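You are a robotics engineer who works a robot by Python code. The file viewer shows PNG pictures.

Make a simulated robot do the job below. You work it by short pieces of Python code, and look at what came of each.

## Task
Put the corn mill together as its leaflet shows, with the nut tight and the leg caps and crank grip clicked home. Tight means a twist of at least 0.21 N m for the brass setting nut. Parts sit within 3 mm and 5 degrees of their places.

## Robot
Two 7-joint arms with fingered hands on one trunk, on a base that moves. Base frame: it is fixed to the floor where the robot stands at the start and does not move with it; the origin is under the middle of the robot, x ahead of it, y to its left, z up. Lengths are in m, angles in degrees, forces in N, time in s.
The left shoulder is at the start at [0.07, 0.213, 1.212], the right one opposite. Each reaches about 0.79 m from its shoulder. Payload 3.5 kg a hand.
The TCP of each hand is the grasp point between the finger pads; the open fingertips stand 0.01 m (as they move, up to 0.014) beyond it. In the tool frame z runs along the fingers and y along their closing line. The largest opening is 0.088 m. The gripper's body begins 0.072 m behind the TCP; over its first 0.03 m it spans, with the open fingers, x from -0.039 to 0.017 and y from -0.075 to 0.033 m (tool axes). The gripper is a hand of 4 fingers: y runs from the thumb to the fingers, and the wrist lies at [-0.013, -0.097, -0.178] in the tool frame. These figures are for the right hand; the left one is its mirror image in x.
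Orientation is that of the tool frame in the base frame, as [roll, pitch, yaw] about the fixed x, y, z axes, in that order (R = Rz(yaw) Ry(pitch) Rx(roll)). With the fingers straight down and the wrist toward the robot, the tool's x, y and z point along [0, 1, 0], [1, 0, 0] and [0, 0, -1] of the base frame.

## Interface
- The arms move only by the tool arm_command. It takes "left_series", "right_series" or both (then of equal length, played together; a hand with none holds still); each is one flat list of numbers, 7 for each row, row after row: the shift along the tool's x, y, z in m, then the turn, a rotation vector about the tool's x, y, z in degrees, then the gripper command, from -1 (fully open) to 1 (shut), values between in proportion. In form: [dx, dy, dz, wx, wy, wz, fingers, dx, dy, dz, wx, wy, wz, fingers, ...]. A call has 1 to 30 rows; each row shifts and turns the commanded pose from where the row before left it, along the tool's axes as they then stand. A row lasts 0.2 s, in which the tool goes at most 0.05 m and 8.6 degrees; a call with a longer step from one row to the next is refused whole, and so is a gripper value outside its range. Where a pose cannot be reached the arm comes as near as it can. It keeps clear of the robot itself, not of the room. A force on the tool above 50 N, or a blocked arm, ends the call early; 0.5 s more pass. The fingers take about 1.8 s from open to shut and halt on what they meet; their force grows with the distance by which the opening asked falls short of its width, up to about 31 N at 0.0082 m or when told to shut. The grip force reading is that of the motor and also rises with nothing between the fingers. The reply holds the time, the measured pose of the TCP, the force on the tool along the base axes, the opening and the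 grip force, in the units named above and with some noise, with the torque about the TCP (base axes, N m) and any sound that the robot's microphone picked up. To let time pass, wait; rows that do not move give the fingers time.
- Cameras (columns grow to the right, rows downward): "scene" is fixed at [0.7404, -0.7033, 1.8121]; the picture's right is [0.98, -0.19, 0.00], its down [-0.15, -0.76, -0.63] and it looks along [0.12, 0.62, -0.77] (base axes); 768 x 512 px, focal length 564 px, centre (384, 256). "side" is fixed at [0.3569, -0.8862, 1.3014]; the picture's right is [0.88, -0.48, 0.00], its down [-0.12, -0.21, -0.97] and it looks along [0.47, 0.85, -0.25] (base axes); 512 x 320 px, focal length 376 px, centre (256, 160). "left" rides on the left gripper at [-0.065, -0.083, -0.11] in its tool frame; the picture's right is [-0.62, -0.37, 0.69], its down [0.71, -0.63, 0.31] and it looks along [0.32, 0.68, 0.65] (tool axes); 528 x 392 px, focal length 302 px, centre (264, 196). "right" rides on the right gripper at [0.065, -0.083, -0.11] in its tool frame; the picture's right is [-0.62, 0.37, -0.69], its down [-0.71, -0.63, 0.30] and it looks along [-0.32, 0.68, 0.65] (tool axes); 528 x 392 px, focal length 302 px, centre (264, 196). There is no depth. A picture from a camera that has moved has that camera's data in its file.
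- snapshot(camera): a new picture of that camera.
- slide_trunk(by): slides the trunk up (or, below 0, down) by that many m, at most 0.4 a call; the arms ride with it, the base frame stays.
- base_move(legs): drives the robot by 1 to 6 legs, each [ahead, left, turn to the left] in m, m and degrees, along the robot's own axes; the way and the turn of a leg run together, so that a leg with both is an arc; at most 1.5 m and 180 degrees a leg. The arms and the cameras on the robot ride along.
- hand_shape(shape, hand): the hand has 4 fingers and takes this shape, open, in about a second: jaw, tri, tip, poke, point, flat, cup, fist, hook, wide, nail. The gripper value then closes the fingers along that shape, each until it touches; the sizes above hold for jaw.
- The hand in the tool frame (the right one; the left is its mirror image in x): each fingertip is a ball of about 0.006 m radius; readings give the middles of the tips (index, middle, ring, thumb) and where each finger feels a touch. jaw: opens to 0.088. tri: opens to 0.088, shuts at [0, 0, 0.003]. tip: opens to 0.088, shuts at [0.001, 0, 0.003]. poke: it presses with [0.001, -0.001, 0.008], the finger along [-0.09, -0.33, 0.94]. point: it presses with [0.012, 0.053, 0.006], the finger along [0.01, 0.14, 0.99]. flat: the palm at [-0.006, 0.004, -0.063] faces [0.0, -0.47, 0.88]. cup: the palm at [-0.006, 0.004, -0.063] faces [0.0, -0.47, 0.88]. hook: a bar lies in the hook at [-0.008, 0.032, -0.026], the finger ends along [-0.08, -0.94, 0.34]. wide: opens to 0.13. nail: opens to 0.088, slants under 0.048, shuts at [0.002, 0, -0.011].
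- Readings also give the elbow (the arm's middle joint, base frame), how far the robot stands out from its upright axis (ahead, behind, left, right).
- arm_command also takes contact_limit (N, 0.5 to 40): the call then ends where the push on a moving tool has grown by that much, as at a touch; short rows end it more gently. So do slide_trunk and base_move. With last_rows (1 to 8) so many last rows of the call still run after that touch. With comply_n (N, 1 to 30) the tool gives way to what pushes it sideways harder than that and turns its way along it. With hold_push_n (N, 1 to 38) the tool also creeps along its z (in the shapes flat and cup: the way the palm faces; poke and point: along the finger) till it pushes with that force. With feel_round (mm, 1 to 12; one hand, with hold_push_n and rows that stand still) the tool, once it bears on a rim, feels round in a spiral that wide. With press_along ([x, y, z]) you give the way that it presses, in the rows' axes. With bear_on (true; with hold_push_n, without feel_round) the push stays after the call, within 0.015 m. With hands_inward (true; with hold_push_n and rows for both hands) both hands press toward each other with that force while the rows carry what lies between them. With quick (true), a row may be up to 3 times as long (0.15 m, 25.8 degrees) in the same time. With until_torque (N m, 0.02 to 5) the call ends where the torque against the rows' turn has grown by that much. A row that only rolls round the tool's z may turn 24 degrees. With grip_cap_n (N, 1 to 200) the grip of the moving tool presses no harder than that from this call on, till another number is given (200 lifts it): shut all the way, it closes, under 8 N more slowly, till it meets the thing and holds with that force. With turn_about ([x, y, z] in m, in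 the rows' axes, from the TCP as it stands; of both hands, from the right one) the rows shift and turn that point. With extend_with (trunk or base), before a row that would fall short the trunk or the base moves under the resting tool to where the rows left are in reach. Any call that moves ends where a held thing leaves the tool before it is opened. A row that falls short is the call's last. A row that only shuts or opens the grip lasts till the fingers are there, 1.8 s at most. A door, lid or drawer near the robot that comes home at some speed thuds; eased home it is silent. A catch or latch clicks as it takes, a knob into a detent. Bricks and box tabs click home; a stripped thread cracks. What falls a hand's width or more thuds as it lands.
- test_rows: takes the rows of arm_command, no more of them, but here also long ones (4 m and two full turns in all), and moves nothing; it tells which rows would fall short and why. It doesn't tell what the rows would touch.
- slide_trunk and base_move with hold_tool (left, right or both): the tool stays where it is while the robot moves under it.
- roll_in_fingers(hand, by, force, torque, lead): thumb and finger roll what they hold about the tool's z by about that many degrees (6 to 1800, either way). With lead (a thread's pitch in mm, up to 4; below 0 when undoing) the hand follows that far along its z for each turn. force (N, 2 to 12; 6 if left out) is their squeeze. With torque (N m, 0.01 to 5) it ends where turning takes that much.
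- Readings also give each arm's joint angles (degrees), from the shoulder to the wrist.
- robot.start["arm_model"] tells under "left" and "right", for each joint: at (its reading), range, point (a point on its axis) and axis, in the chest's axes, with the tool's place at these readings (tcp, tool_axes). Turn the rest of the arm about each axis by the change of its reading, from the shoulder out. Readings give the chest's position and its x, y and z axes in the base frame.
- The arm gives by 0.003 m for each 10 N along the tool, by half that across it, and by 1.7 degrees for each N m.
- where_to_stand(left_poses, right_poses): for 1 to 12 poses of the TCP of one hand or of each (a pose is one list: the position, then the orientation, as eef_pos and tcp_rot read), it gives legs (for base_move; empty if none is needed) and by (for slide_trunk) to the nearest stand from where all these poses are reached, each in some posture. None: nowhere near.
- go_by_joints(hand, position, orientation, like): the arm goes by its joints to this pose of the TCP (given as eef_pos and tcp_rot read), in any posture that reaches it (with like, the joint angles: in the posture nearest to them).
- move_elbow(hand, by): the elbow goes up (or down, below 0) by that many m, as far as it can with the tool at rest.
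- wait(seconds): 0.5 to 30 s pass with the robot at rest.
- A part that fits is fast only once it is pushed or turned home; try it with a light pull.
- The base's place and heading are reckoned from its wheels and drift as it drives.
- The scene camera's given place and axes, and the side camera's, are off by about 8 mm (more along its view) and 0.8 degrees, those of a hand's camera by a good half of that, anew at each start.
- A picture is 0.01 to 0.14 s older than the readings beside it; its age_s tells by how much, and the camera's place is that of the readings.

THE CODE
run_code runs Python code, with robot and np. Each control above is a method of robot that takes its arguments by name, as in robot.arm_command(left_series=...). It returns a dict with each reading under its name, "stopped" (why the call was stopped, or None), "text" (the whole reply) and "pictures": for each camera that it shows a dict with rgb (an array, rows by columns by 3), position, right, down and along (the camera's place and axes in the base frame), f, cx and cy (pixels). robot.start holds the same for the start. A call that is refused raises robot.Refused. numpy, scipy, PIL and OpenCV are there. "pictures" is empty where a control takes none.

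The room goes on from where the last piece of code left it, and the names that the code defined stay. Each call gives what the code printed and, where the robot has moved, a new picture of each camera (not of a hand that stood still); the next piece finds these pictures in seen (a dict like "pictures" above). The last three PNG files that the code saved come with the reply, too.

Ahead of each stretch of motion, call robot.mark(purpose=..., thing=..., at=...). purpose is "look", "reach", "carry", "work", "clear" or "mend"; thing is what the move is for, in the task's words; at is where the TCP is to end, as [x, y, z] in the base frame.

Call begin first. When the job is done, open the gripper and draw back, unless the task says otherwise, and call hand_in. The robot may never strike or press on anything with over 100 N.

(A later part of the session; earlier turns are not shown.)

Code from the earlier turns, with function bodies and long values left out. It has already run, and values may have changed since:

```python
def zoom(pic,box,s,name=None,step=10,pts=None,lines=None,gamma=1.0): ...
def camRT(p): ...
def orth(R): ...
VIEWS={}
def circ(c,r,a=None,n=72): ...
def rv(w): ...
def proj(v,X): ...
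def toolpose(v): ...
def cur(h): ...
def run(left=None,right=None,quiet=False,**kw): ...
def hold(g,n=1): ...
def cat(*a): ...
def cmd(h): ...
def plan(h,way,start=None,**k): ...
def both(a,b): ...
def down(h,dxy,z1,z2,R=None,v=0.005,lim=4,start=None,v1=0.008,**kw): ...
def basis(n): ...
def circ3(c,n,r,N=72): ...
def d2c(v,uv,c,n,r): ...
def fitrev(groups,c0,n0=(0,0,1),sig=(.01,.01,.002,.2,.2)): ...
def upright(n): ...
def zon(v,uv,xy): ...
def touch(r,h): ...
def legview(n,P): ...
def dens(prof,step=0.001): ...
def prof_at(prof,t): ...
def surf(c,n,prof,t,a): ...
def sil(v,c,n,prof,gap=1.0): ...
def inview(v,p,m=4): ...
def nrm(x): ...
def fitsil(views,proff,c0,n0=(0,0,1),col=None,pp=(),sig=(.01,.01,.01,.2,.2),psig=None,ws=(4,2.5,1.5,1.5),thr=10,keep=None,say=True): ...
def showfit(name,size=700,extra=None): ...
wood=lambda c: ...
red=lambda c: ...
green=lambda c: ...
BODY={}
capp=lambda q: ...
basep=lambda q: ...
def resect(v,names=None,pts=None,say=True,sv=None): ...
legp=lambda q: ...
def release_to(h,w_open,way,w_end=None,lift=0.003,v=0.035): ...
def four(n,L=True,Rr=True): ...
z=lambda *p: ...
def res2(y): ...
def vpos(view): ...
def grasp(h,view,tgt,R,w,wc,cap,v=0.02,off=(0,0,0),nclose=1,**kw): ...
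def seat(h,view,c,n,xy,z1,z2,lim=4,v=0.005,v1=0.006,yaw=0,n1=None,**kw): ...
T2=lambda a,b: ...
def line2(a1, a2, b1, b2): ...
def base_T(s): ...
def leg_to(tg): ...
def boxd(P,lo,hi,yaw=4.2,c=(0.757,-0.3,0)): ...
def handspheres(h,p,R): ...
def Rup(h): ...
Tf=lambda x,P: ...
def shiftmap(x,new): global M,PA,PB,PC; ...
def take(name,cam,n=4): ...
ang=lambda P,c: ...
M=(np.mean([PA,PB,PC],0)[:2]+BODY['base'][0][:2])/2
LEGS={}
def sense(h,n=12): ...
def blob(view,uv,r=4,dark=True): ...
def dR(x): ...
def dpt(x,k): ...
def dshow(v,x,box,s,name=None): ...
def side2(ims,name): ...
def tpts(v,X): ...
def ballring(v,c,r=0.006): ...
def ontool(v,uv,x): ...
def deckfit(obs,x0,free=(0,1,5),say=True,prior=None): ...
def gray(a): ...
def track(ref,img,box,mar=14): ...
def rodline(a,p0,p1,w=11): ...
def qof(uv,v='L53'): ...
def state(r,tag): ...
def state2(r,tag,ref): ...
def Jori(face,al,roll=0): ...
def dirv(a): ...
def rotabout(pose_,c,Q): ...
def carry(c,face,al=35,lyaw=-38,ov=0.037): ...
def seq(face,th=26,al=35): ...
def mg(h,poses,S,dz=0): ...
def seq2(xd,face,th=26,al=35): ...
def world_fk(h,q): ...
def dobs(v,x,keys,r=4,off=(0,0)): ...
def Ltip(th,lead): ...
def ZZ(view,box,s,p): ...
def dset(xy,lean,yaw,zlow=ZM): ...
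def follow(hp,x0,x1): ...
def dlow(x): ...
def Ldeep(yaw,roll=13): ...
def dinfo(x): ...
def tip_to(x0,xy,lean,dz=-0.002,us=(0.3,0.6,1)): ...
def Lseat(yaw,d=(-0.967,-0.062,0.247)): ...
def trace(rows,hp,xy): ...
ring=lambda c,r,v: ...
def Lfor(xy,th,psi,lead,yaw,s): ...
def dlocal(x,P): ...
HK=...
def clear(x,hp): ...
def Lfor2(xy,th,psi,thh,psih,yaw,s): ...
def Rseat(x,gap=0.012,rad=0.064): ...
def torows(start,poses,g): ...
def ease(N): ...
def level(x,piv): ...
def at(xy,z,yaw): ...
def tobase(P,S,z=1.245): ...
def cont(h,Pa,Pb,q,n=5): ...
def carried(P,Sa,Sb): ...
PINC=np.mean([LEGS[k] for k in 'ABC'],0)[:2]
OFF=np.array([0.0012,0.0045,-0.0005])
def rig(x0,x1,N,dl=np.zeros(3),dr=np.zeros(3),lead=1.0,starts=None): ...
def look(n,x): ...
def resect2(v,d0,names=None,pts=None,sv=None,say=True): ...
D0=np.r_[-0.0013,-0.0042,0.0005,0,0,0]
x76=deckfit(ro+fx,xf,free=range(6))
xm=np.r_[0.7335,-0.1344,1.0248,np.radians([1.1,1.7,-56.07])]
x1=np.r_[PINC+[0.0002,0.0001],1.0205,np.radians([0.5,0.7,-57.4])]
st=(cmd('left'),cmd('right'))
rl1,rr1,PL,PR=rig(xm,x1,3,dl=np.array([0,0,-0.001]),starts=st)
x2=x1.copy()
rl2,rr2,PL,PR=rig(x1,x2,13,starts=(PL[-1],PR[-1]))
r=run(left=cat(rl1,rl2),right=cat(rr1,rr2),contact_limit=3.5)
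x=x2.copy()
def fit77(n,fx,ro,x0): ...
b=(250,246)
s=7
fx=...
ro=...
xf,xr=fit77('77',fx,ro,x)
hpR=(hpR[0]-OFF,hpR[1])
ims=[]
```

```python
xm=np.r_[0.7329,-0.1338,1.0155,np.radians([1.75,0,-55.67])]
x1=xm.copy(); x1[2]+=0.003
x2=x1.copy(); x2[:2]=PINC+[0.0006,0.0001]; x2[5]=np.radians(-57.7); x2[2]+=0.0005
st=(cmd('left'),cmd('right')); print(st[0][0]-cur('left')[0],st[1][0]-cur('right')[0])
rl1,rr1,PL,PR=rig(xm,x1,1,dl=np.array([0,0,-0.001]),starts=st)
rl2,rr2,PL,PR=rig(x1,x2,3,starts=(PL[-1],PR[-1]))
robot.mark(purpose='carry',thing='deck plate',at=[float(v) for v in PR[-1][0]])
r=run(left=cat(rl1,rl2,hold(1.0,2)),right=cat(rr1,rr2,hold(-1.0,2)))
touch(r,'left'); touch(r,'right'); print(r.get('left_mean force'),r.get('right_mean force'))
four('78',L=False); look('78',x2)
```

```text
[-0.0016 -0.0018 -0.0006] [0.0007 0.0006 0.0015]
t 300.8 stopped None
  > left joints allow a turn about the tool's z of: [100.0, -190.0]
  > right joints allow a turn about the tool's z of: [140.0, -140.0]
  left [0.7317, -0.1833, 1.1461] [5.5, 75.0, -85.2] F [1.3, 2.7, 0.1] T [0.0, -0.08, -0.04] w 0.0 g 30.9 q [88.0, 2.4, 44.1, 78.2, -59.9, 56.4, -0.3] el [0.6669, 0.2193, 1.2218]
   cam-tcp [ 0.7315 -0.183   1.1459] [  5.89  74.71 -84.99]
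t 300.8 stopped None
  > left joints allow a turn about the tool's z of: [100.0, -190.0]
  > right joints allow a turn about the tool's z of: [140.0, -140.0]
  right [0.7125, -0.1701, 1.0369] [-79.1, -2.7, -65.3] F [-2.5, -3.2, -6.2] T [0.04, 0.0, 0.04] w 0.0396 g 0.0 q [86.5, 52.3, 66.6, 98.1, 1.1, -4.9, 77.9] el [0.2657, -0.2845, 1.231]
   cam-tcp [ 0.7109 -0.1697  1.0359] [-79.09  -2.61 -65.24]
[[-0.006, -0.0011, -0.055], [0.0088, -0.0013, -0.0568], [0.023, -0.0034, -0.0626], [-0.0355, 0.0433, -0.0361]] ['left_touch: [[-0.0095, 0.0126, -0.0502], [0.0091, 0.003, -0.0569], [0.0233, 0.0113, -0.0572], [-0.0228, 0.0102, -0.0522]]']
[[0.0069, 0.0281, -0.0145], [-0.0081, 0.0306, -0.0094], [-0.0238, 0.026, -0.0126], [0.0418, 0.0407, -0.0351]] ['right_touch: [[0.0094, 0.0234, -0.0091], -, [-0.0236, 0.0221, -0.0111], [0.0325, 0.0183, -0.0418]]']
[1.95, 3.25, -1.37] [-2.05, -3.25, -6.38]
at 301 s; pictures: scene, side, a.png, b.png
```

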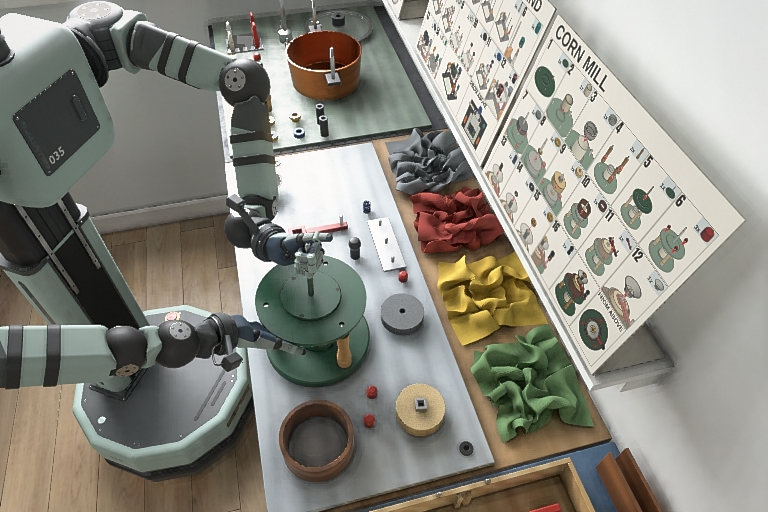

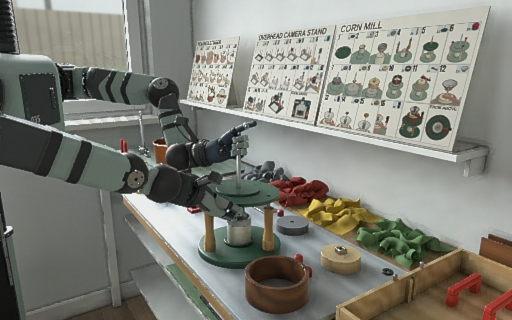

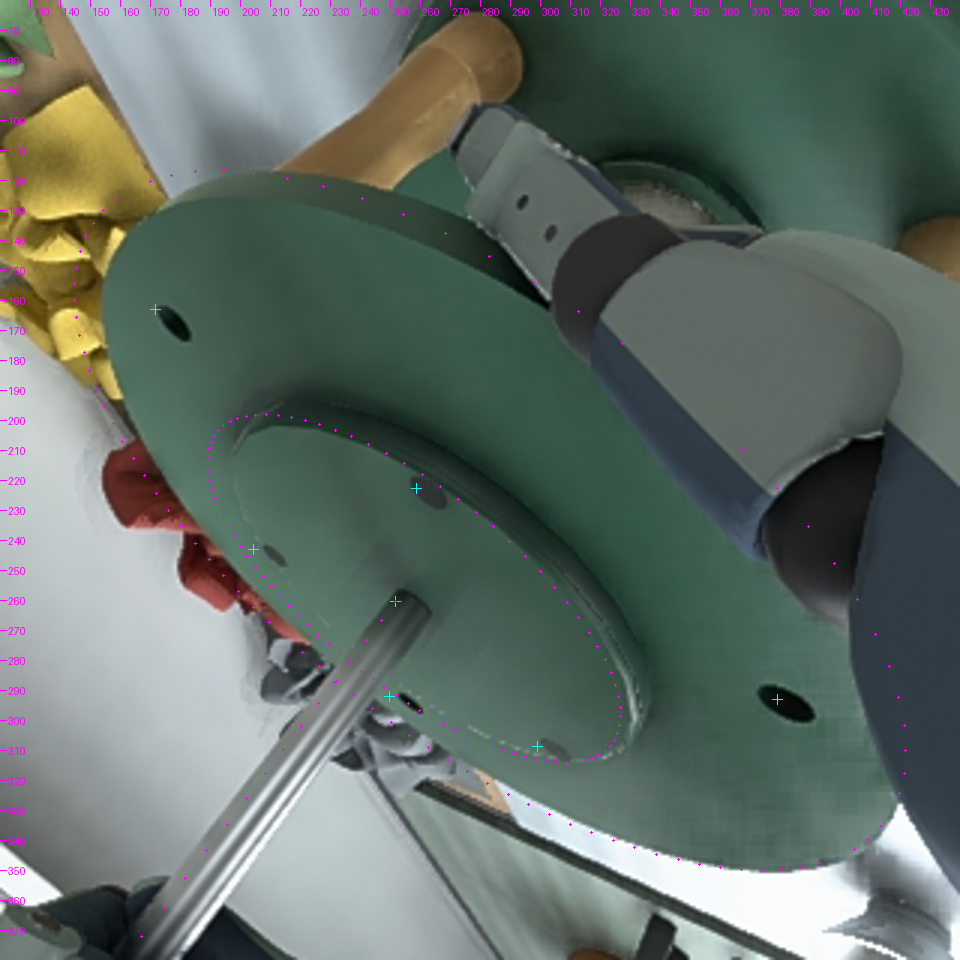

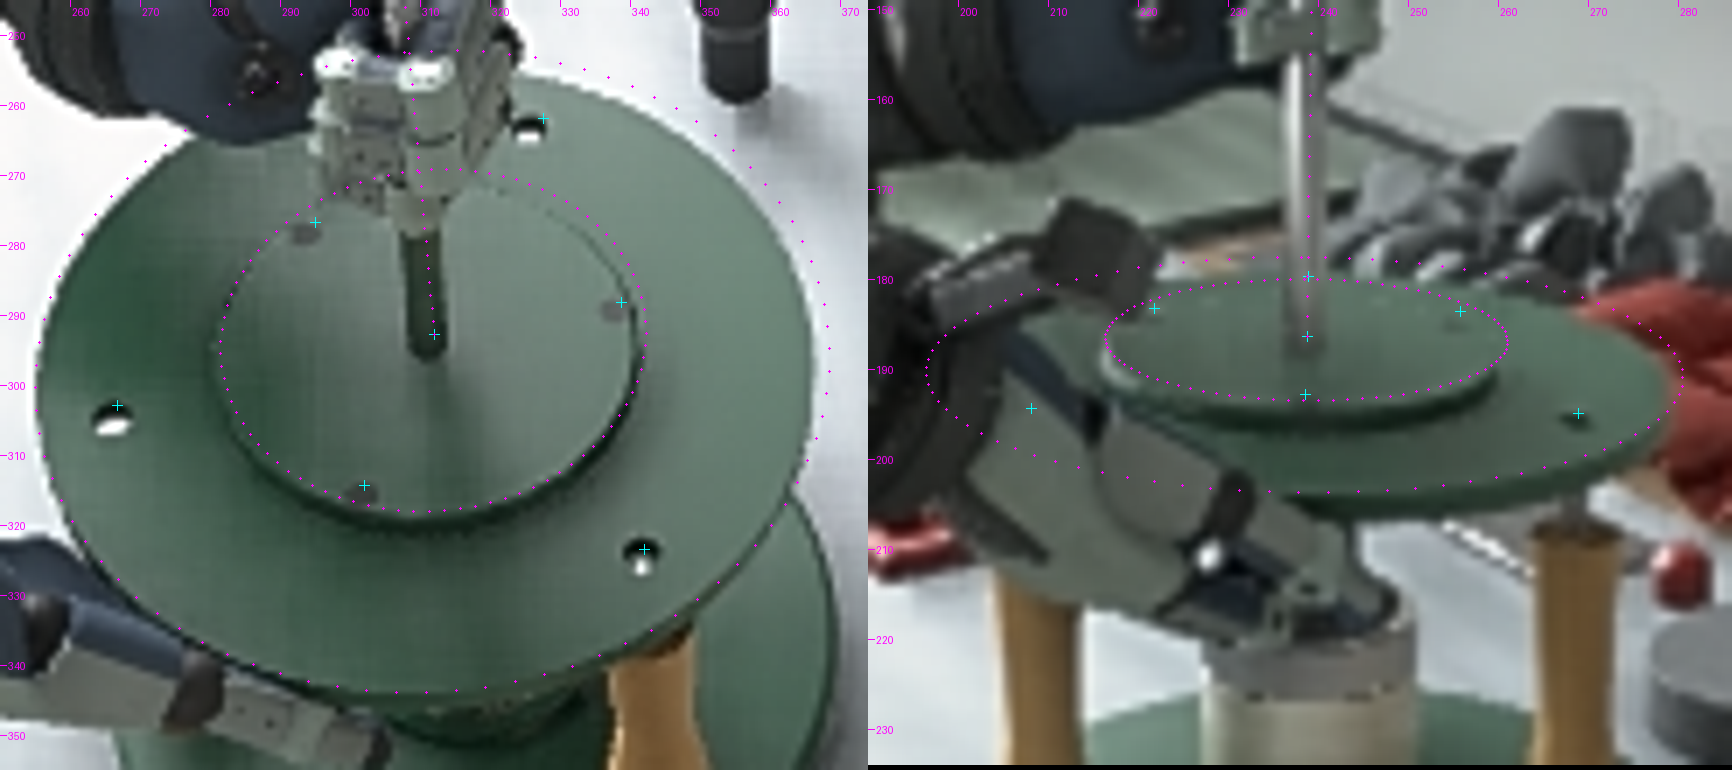

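```python
b=(250,245);s=7
fx=[('sc78','h3',ZZ(0,b,s,(112,419))),('sc78','h2',ZZ(0,b,s,(642,554))),('sc78','h1',ZZ(0,b,s,(528,128))),('sc78','s3',ZZ(0,b,s,(304,234))),('sc78','s2',ZZ(0,b,s,(614,310))),('sc78','s1',ZZ(0,b,s,(361,495))),
('sd78','h2',blob('sd78',(268.5,195.8),3)),('sd78','s2',(255,185))]
ro=[('R78','h2',blob('R78',(178.3,167.7),8)),('R78','h3',blob('R78',(382,294.5),10)),('R78','s1',(263,224)),('R78','s2',(211.5,245)),('R78','s3',(304.7,309.7)),('R78','h1',(256.7,294))]
xf,xr=fit77('78',fx,ro,xm); dinfo(xr)
hpR=toolpose('R78'); hpR=(hpR[0]-OFF,hpR[1]); print(clear(xr,hpR))
ims=[]
for k,l in(('h1','A'),('h3','B'),('h2','C')):
    c=proj('sc78',dpt(xf,k)).astype(int); ims.append(zoom(VIEWS['sc78'],(c[0]-9,c[1]-9,c[0]+9,c[1]+9),28,pts=[proj('sc78',LEGS[l]),proj('sc78',dpt(xf,k))],lines=[proj('sc78',circ(dpt(xf,k),.0048,n=24))]))
side2(ims,'a.png')
side2([zoom(VIEWS['sc78'],(285,222,340,285),11),zoom(VIEWS['sd78'],(220,112,265,165),13)],'b.png')
```

```text
deck [ 0.7336 -0.1352  1.0167] lean [2.49 0.44] yaw -56.13 [('sc78', 'h3', [-0.3, 0.0]), ('sc78', 'h2', [0.1, -0.0]), ('sc78', 'h1', [0.1, 0.1]), ('sc78', 's3', [0.1, 0.0]), ('sc78', 's2', [-0.1, -0.0]), ('sc78', 's1', [0.1, -0.0]), ('sd78', 'h2', [-0.1, 0.1]), ('sd78', 's2', [-0.1, -0.1])]
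R78 dv [ 0.9 -0.2  1.3] [ 0.03 -0.06 -0.06] {'base': (85, 0.12)}
deck [ 0.7342 -0.1347  1.0185] lean [2.68 0.25] yaw -56.09 [('R78', 'h2', [0.2, -0.9]), ('R78', 'h3', [-0.1, -0.6]), ('R78', 's1', [-0.1, 0.9]), ('R78', 's2', [-0.0, 0.4]), ('R78', 's3', [0.1, 0.4]), ('R78', 'h1', [0.1, -0.2])]
h1 A [-3.7 -0.4 10. ] [-3.2  0.2 12. ]
h3 B [-1.6 -1.7 16.5] [-1.  -1.3 18.5]
h2 C [ 0.6 -0.2 10.4] [ 1.2  0.3 11.8]
tilt 2.7 toward 5 lowest z 1.0059 top in tool [-0.0201  0.0086 -0.0456] dir [-0.965   0.0714  0.2525]
{'it': 0, 'mt': 5, 'rt': 1, 'th': 15, 'thip': 3, 'thk': 1, 'ipip': 29, 'mpip': 32, 'rpip': 31, 'imcp': 6, 'rmcp': 8, 'palm': 4, 'palmr': 2}
at 301 s; pictures: a.png, b.png
```

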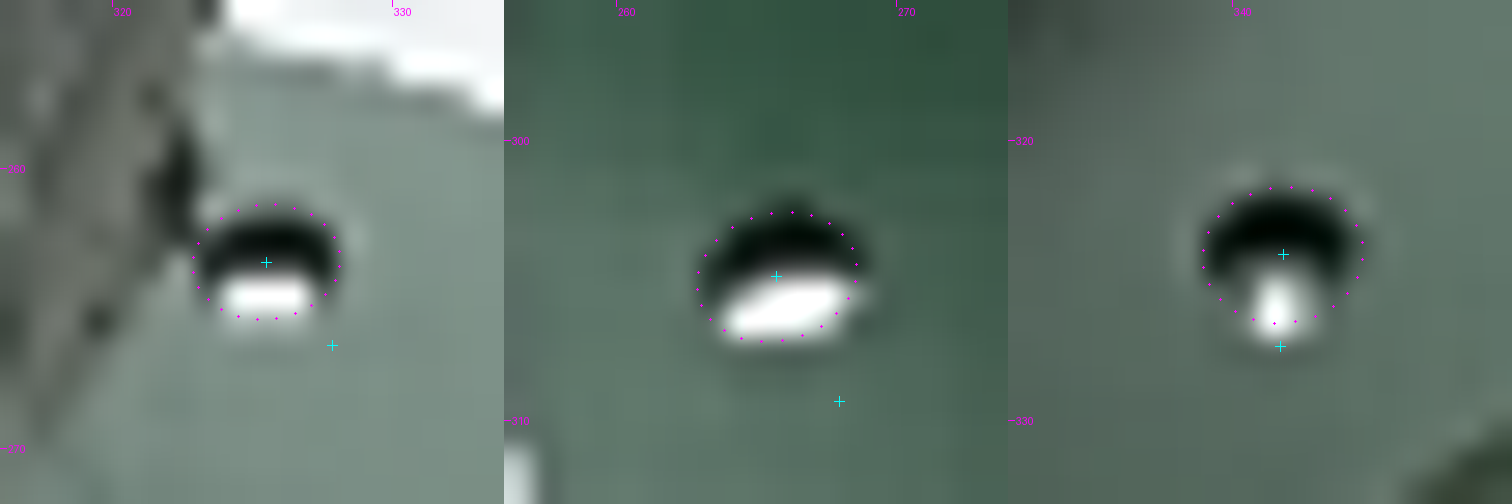

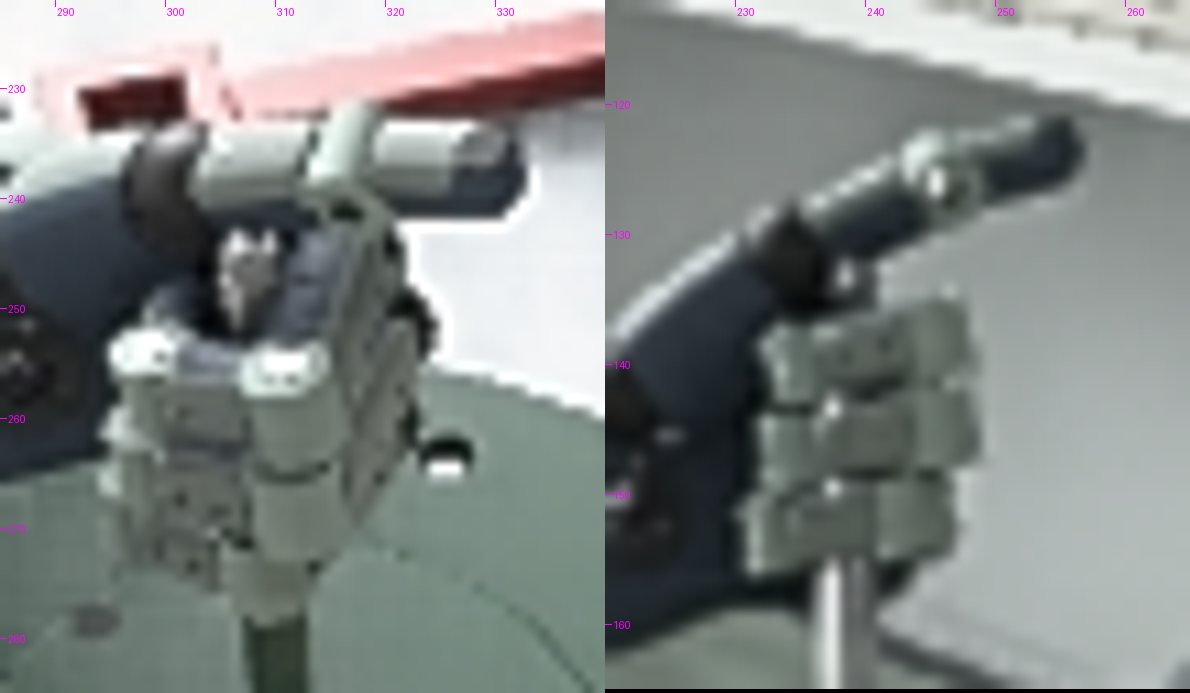

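```python
xm=np.r_[0.7339,-0.135,1.0174,np.radians([2.6,0.35,-56.1])]
x1=xm.copy(); x1[3:5]=np.radians([1.0,-1.6]); x1[:3]+=dpt(xm,'h1')-dpt(x1,'h1'); x1[2]-=0.001
x2=x1.copy(); x2[5]-=np.radians(2.6); x2[:3]+=dpt(x1,'h2')-dpt(x2,'h2'); x2[2]-=0.0015
print(x1,x2,[dpt(x1,k) for k in('h1','h3','h2')],[dpt(x2,k) for k in('h1','h3','h2')])
st=(cmd('left'),cmd('right'))
rl1,rr1,PL,PR=rig(xm,x1,3,starts=st)
rl2,rr2,PL,PR=rig(x1,x2,4,starts=(PL[-1],PR[-1]))
robot.mark(purpose='carry',thing='deck plate',at=[float(v) for v in PR[-1][0]])
r=run(left=cat(rl1,rl2,hold(1.0,2)),right=cat(rr1,rr2,hold(-1.0,2)))
touch(r,'left'); touch(r,'right'); print(r.get('left_mean force'),r.get('right_mean force'))
four('79',L=False); look('79',x2)
```

```text
[ 0.7338 -0.135   1.013   0.0175 -0.0279 -0.9791] [ 0.7368 -0.1331  1.0115  0.0175 -0.0279 -1.0245] [array([ 0.7683, -0.0647,  1.0144]), array([ 0.6557, -0.1403,  1.0143]), array([ 0.7775, -0.1999,  1.0105])] [array([ 0.7744, -0.0644,  1.0128]), array([ 0.6586, -0.1349,  1.0129]), array([ 0.7775, -0.1999,  1.009 ])]
t 302.8 stopped None
  > left joints allow a turn about the tool's z of: [90.0, -180.0]
  > right joints allow a turn about the tool's z of: [150.0, -140.0]
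  left [0.7265, -0.1862, 1.1398] [12.8, 76.3, -81.0] F [1.5, 2.2, 3.3] T [0.2, -0.06, -0.02] w 0.0 g 30.6 q [88.4, 2.8, 42.8, 78.1, -58.8, 53.2, 0.5] el [0.6686, 0.2175, 1.2259]
   cam-tcp [ 0.7264 -0.1848  1.1396] [ 12.56  76.12 -81.28]
t 302.8 stopped None
  > left joints allow a turn about the tool's z of: [90.0, -180.0]
  > right joints allow a turn about the tool's z of: [150.0, -140.0]
  right [0.7113, -0.1684, 1.0308] [-77.1, -1.6, -68.6] F [-2.1, -3.1, -6.1] T [0.21, -0.09, 0.0] w 0.0396 g 0.1 q [83.6, 52.1, 67.0, 99.2, -2.8, -1.0, 78.5] el [0.2683, -0.2845, 1.2205]
   cam-tcp [ 0.7113 -0.1666  1.0293] [-77.12  -1.63 -68.34]
[[-0.0054, -0.0004, -0.055], [0.0088, -0.0013, -0.0568], [0.023, -0.0034, -0.0626], [-0.0427, 0.041, -0.0352]] ['left_touch: [[-0.0087, 0.0117, -0.0503], [0.0092, 0.0028, -0.0565], [0.0238, 0.0109, -0.0568], [-0.0223, 0.0098, -0.051]]']
[[0.0068, 0.0272, -0.0145], [-0.0081, 0.0306, -0.0094], [-0.0238, 0.026, -0.0126], [0.041, 0.0412, -0.0345]] ['right_touch: [[0.0088, 0.0226, -0.0103], -, -, [0.0351, 0.0173, -0.0412]]']
[1.48, 2.33, 2.81] [-1.26, -2.28, -7.0]
at 303 s; pictures: scene, right, left, side, a.png, b.png
```

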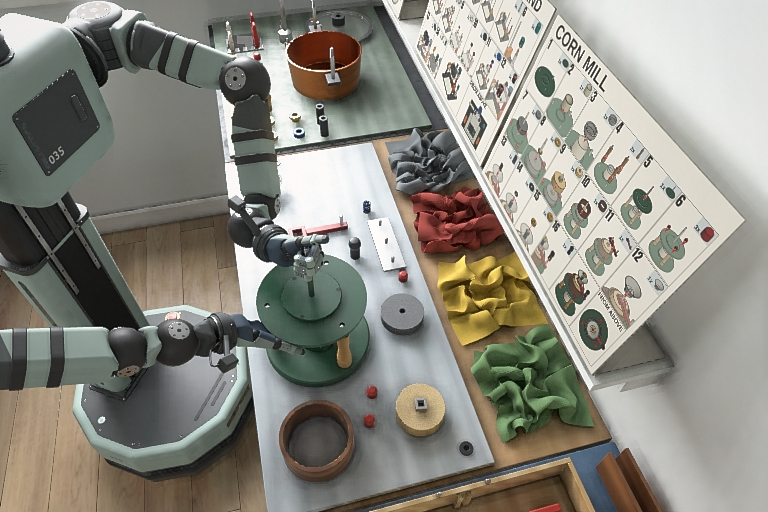

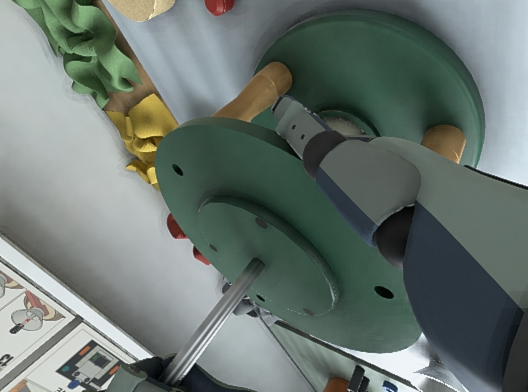

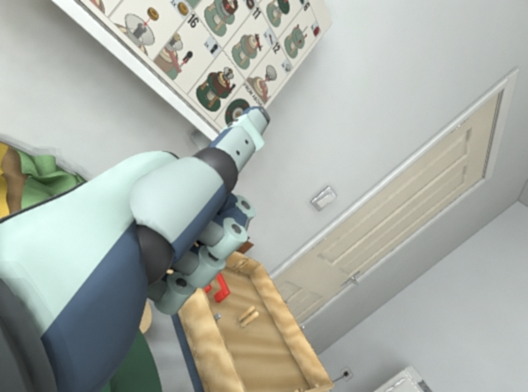

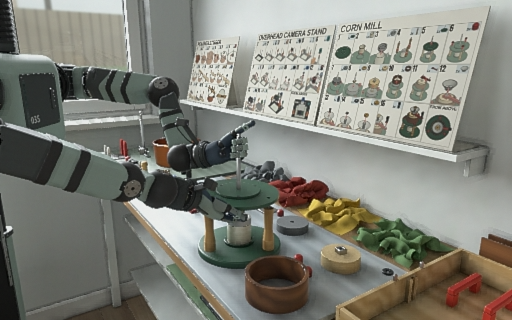

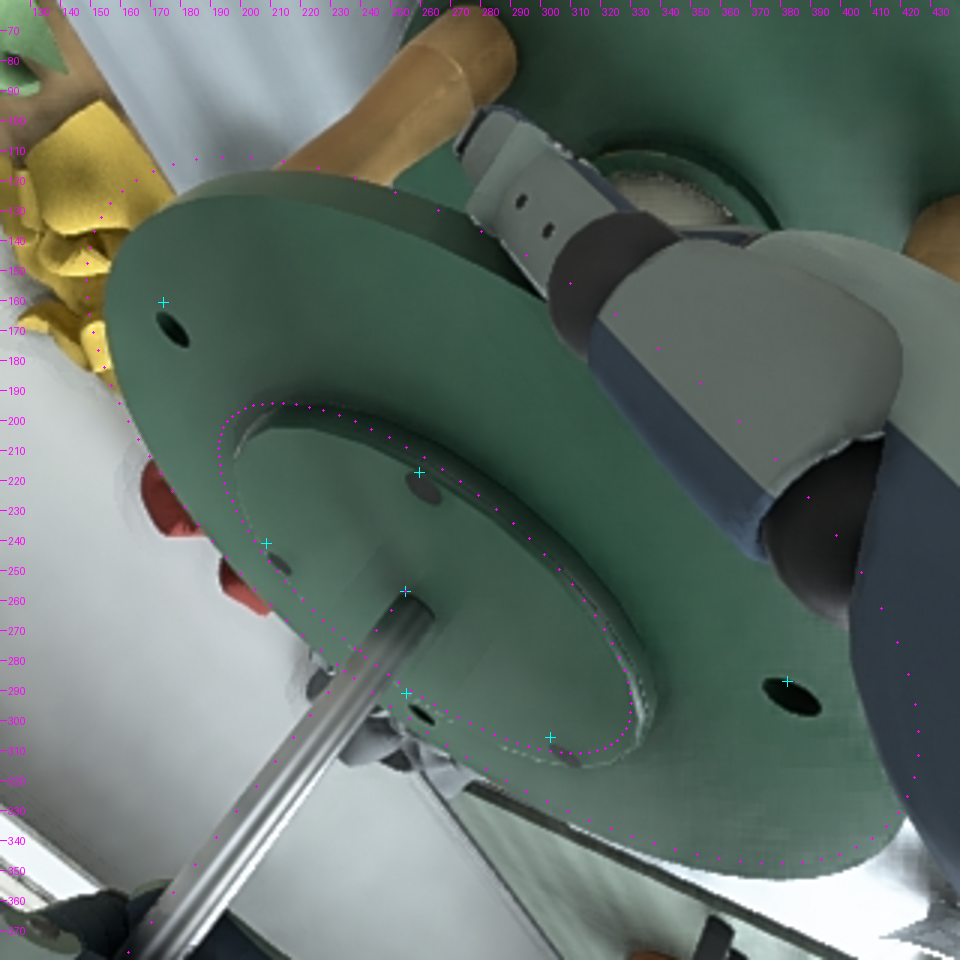

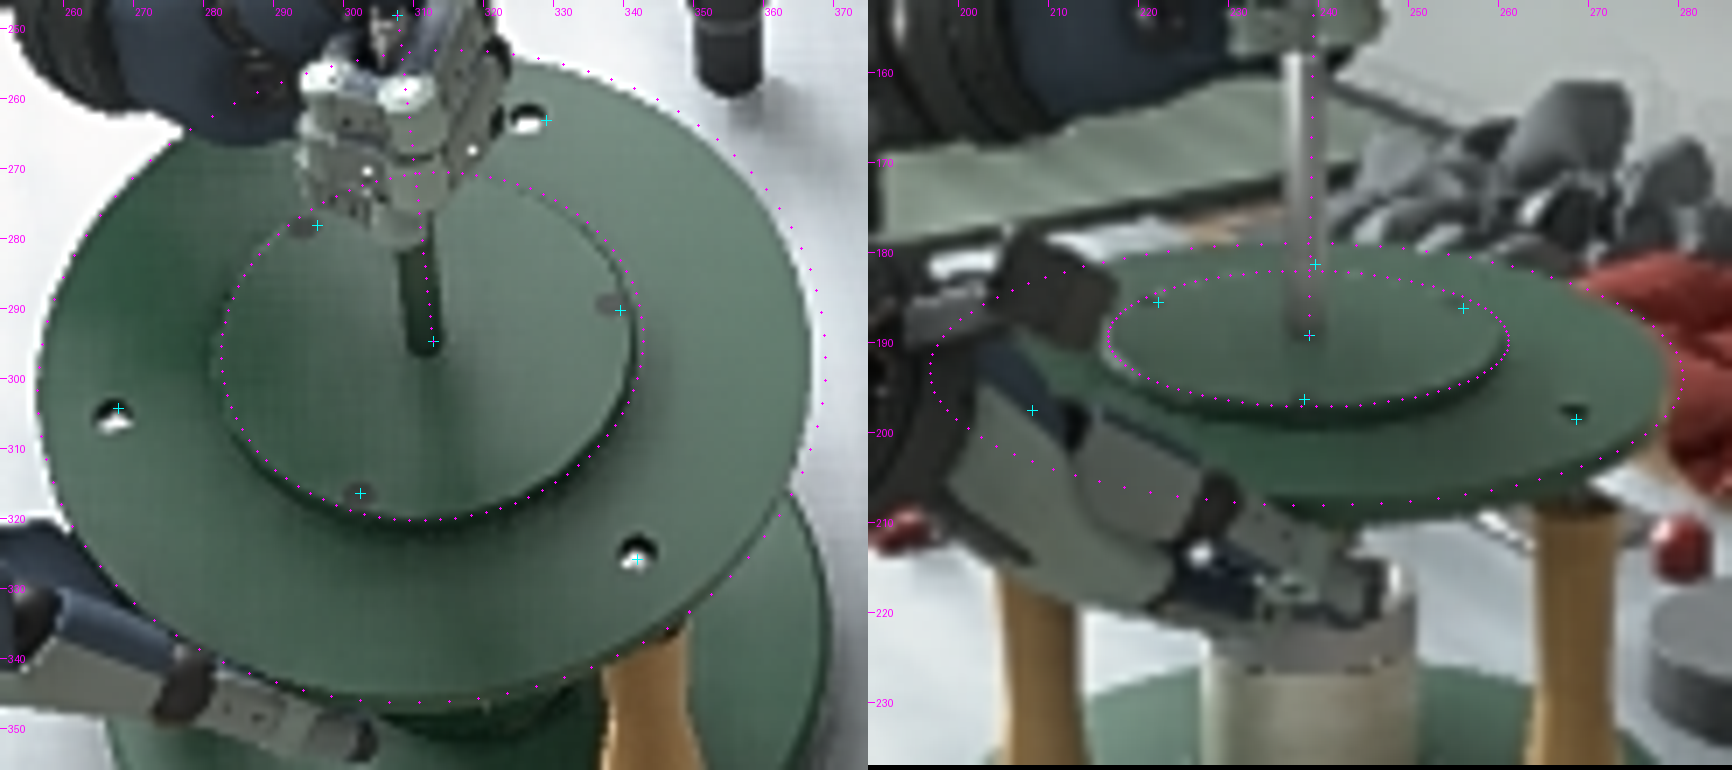

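```python
b=(251,246);s=7
fx=[('sc79','h3',ZZ(0,b,s,(113,416))),('sc79','h2',ZZ(0,b,s,(637,551))),('sc79','h1',ZZ(0,b,s,(528,118))),('sc79','s3',ZZ(0,b,s,(303,228))),('sc79','s2',ZZ(0,b,s,(610,303))),('sc79','s1',ZZ(0,b,s,(357,493))),
('sd79','h2',blob('sd79',(268.5,197.5),3))]
ro=[('R79','h2',blob('R79',(177.5,169.7),8)),('R79','h3',blob('R79',(384,292.3),10)),('R79','s1',(261.3,222.7)),('R79','s2',(213,247.7)),('R79','s3',(308.3,311.5)),('R79','h1',(260.7,298))]
xf,xr=fit77('79',fx,ro,xm); dinfo(xr)
hpR=toolpose('R79'); hpR=(hpR[0]-OFF,hpR[1]); print(clear(xr,hpR))
def holes(n,xf):
    ims=[]
    for k,l in(('h1','A'),('h3','B'),('h2','C')):
        c=proj('sc'+n,dpt(xf,k)).astype(int); ims.append(zoom(VIEWS['sc'+n],(c[0]-9,c[1]-9,c[0]+9,c[1]+9),28,pts=[proj('sc'+n,LEGS[l]+[0,0,.002])],lines=[proj('sc'+n,circ(dpt(xf,k),.0048,n=24))]))
    side2(ims,'a.png')
holes('79',xf)
for v in('sc79','sd79'):
    c,n,pf,col=BODY['base']
print(track('sc75','sc79',(270,340,372,386),4) if False else '')
cb,nb,_=fitsil(['sc79','sd79'],BODY['base'][2],BODY['base'][0],BODY['base'][1],col=BODY['base'][3],sig=(.01,.01,.0002,.001,.001))
cb,nb,_=fitsil(['sc74','sd74'],BODY['base'][2],BODY['base'][0],BODY['base'][1],col=BODY['base'][3],sig=(.01,.01,.0002,.001,.001))
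```

```text
deck [ 0.7348 -0.1328  1.0124] lean [ 0.88 -1.2 ] yaw -56.72 [('sc79', 'h3', [-0.3, 0.1]), ('sc79', 'h2', [0.1, -0.0]), ('sc79', 'h1', [0.1, -0.1]), ('sc79', 's3', [0.2, 0.0]), ('sc79', 's2', [0.0, 0.1]), ('sc79', 's1', [0.2, 0.0]), ('sd79', 'h2', [-0.2, -0.0])]
R79 dv [0.9 0.1 1.2] [ 0.03 -0.06 -0.04] {'base': (90, 0.17)}
deck [ 0.7352 -0.1327  1.0145] lean [ 1.21 -1.79] yaw -56.5 [('R79', 'h2', [0.1, -0.9]), ('R79', 'h3', [-0.0, -0.7]), ('R79', 's1', [-0.1, 1.0]), ('R79', 's2', [0.3, 0.5]), ('R79', 's3', [-0.2, 0.6]), ('R79', 'h1', [0.1, -0.4])]
h1 A [-1.8  1.6  8.7] [-1.7  1.9 11.3]
h3 B [-0.5  1.4  9.9] [-0.1  1.3 12.3]
h2 C [1.1 1.7 5.5] [1.7 2.1 6.6]
tilt 2.2 toward -56 lowest z 1.0029 top in tool [-0.021   0.0091 -0.0463] dir [-0.9628  0.0753  0.2595]
{'it': 1, 'mt': 5, 'rt': 2, 'th': 15, 'thip': 3, 'thk': 0, 'ipip': 29, 'mpip': 33, 'rpip': 31, 'imcp': 6, 'rmcp': 8, 'palm': 3, 'palmr': 1}

c [ 0.7351 -0.1352  0.8714] lean [ 0.13 -0.16] pp [] +- [0.21 0.25 0.18 0.06 0.06]
    {'sc79': (149, 0.12), 'sd79': (85, 0.21)}
c [ 0.7352 -0.1352  0.8714] lean [ 0.13 -0.16] pp [] +- [0.19 0.25 0.18 0.06 0.06]
    {'sc74': (171, 0.12), 'sd74': (87, 0.21)}
at 303 s; pictures: a.png
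```

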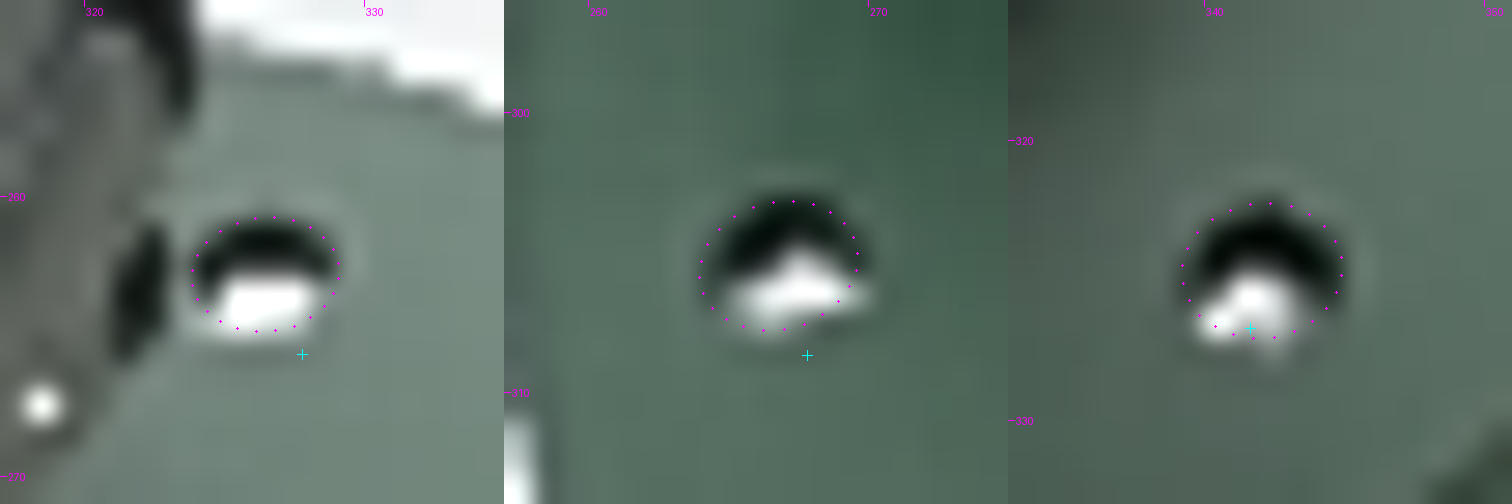

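```python
xm=np.r_[0.735,-0.1328,1.0135,np.radians([1.0,-1.5,-56.6])]
x1=xm.copy(); x1[:2]+=[0.0012,-0.0024]; x1[5]-=np.radians(2.0)
st=(cmd('left'),cmd('right'))
rl1,rr1,PL,PR=rig(xm,x1,4,dl=np.array([0,0,0.001]),starts=st)
robot.mark(purpose='carry',thing='deck plate',at=[float(v) for v in PR[-1][0]])
r=run(left=cat(rl1,hold(1.0,2)),right=cat(rr1,hold(-1.0,2)))
touch(r,'left'); touch(r,'right'); print(r.get('left_mean force'),r.get('right_mean force'))
four('80',L=False); look('80',xm)
```

```text
t 304.4 stopped None
  > left joints allow a turn about the tool's z of: [90.0, -170.0]
  > right joints allow a turn about the tool's z of: [190.0, -140.0]
  left [0.727, -0.1856, 1.1409] [12.9, 76.2, -82.9] F [3.4, 3.3, -0.8] T [0.07, -0.1, -0.1] w 0.0 g 31.3 q [88.6, 3.4, 42.5, 77.8, -58.0, 50.5, 2.1] el [0.6698, 0.2218, 1.2271]
   cam-tcp [ 0.7271 -0.1854  1.138 ] [ 12.65  76.29 -83.2 ]
t 304.4 stopped None
  > left joints allow a turn about the tool's z of: [90.0, -170.0]
  > right joints allow a turn about the tool's z of: [190.0, -140.0]
  right [0.7134, -0.168, 1.0296] [-76.9, -1.7, -70.6] F [-1.9, -3.0, -7.3] T [0.03, -0.09, 0.01] w 0.04 g 0.1 q [83.2, 52.2, 67.1, 100.3, -3.4, 2.0, 78.9] el [0.2647, -0.2864, 1.2186]
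   cam-tcp [ 0.7135 -0.1681  1.0288] [-76.93  -1.57 -70.5 ]
[[-0.0054, -0.0004, -0.055], [0.0088, -0.0013, -0.0568], [0.023, -0.0034, -0.0626], [-0.0427, 0.041, -0.0352]] ['left_touch: [[-0.0084, 0.0125, -0.0515], [0.0094, 0.0026, -0.0567], [0.0231, 0.0111, -0.0575], [-0.021, 0.0093, -0.0528]]']
[[0.0072, 0.0277, -0.0145], [-0.0081, 0.0306, -0.0094], [-0.0241, 0.0272, -0.0126], [0.0419, 0.0403, -0.0346]] ['right_touch: [[0.0092, 0.0243, -0.01], -, [-0.0244, 0.0218, -0.0107], [0.0329, 0.0166, -0.0444]]']
[3.17, 4.08, -1.2] [-2.99, -3.63, -6.96]
at 304 s; pictures: scene, side, a.png, b.png
```

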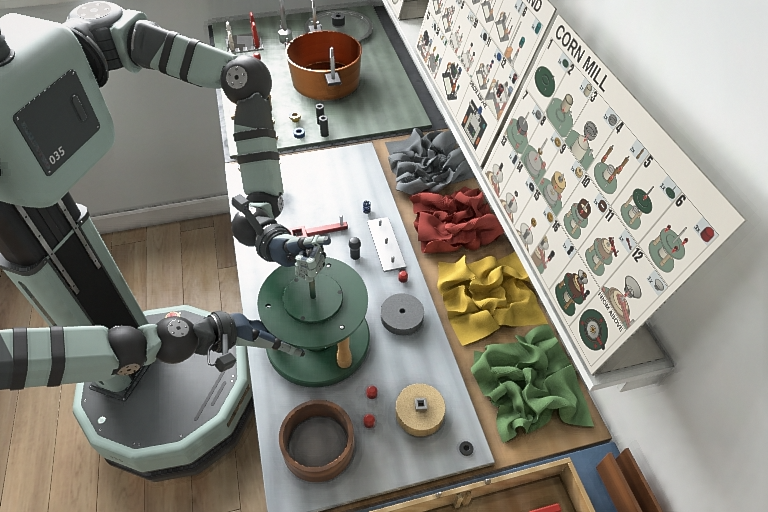

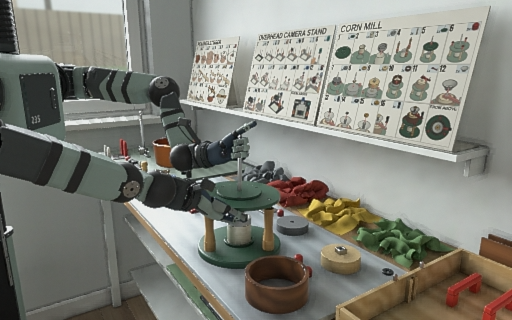

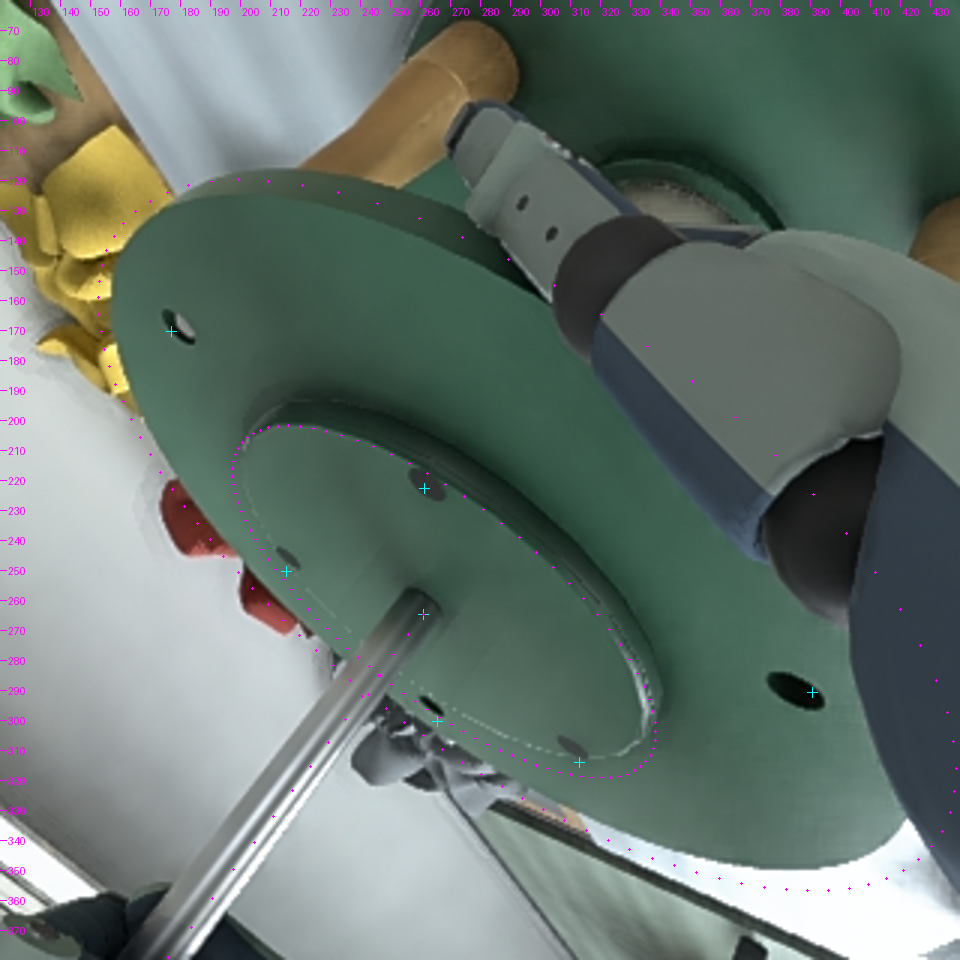

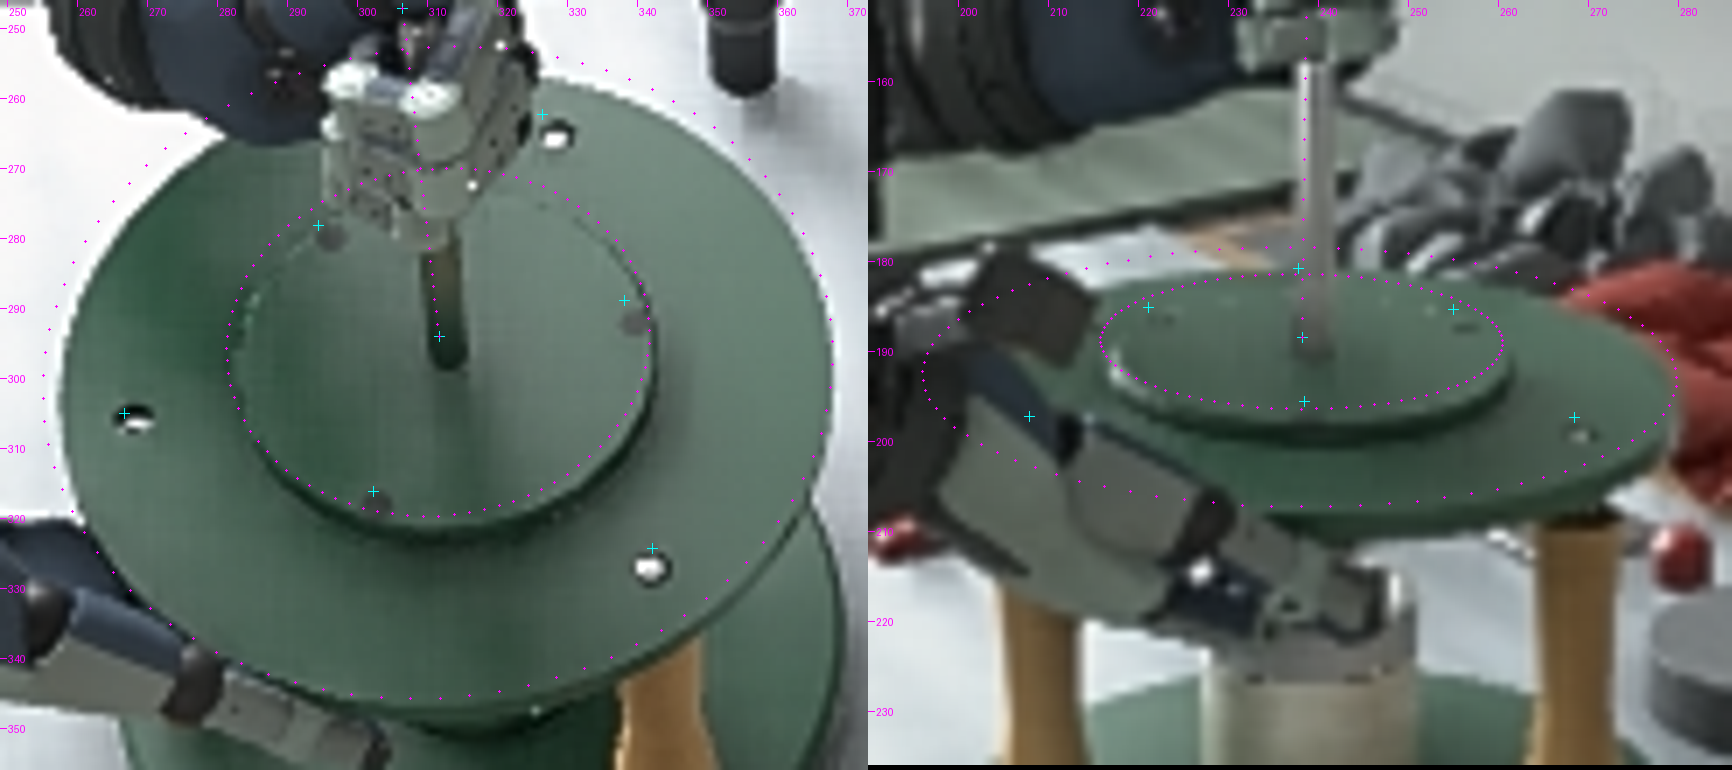

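```python
b=(249,246);s=7
fx=[('sc80','h3',ZZ(0,b,s,(134,417))),('sc80','h2',ZZ(0,b,s,(652,567))),('sc80','h1',ZZ(0,b,s,(556,135))),('sc80','s3',ZZ(0,b,s,(331,237))),('sc80','s2',ZZ(0,b,s,(635,322))),('sc80','s1',ZZ(0,b,s,(375,505))),
('sd80','h2',(269.3,199.4)),('sd80','s2',(256.4,187.4)),('sd80','s3',(222.5,186.5))]
ro=[('R80','h2',(179.7,168.7)),('R80','h3',blob('R80',(385.3,290.3),10)),('R80','s1',(262.5,221)),('R80','s2',(215.7,246)),('R80','s3',(310.7,308.7)),('R80','h1',(263.7,295.3))]
xf,xr=fit77('80',fx,ro,xm); dinfo(xr)
hpR=toolpose('R80'); hpR=(hpR[0]-OFF,hpR[1]); print(clear(xr,hpR))
for k,(c,rr_) in HK.items():
    P=hpR[0]+hpR[1]@c; print(k,P,[round((np.linalg.norm(P[:2]-LEGS[l][:2])-rr_-.0115)*1e3) for l in 'BC'],round((np.linalg.norm(P[:2]-M)-rr_-.031)*1e3))
holes('80',xf)
```

```text
deck [ 0.7364 -0.1352  1.01  ] lean [ 2.07 -0.74] yaw -58.21 [('sc80', 'h3', [-0.4, 0.2]), ('sc80', 'h2', [0.2, 0.3]), ('sc80', 'h1', [0.3, -0.1]), ('sc80', 's3', [-0.0, -0.0]), ('sc80', 's2', [-0.1, -0.0]), ('sc80', 's1', [0.2, -0.3]), ('sd80', 'h2', [-0.1, -0.0]), ('sd80', 's2', [-0.0, -0.0]), ('sd80', 's3', [-0.0, 0.1])]
R80 dv [-0.8 -0.3  1. ] [ 0.01 -0.03  0.03] {'base': (98, 0.12)}
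deck [ 0.7364 -0.1353  1.0119] lean [ 1.71 -1.15] yaw -58.15 [('R80', 'h2', [0.1, -0.7]), ('R80', 'h3', [0.1, -0.8]), ('R80', 's1', [-0.2, 0.9]), ('R80', 's2', [0.2, 0.1]), ('R80', 's3', [-0.3, 0.8]), ('R80', 'h1', [0.1, -0.4])]
h1 A [ 1.6 -1.7  5. ] [ 1.6 -1.8  7.6]
h3 B [1.  1.1 9.1] [ 1.   0.9 10.5]
h2 C [ 1.  -1.8  2.7] [ 1.1 -1.8  4.4]
tilt 2.1 toward -34 lowest z 1.0004 top in tool [-0.0172  0.0092 -0.0458] dir [-0.9649  0.0849  0.2487]
{'it': 0, 'mt': 4, 'rt': 0, 'th': 15, 'thip': 3, 'thk': -2, 'ipip': 28, 'mpip': 31, 'rpip': 30, 'imcp': 6, 'rmcp': 7, 'palm': 0, 'palmr': 0}
it [ 0.7092 -0.182   0.9983] [50, 52] 18
mt [ 0.7109 -0.1645  0.9944] [42, 57] 2
rt [ 0.6995 -0.1525  0.9986] [27, 73] 3
th [ 0.7023 -0.221   0.9814] [75, 59] 55
thip [ 0.6896 -0.2177  0.993 ] [66, 69] 57
thk [ 0.6668 -0.2131  1.0122] [54, 90] 65
ipip [ 0.69   -0.1897  0.9678] [41, 68] 33
mpip [ 0.6881 -0.1735  0.9652] [27, 73] 23
rpip [ 0.6796 -0.1605  0.967 ] [12, 85] 23
imcp [ 0.6634 -0.1984  0.9911] [40, 94] 58
rmcp [ 0.6531 -0.1692  0.9903] [11, 108] 51
palm [ 0.6535 -0.1876  1.011 ] [37, 112] 67
palmr [ 0.6468 -0.1687  1.0104] [20, 122] 64
at 304 s; pictures: a.png
```

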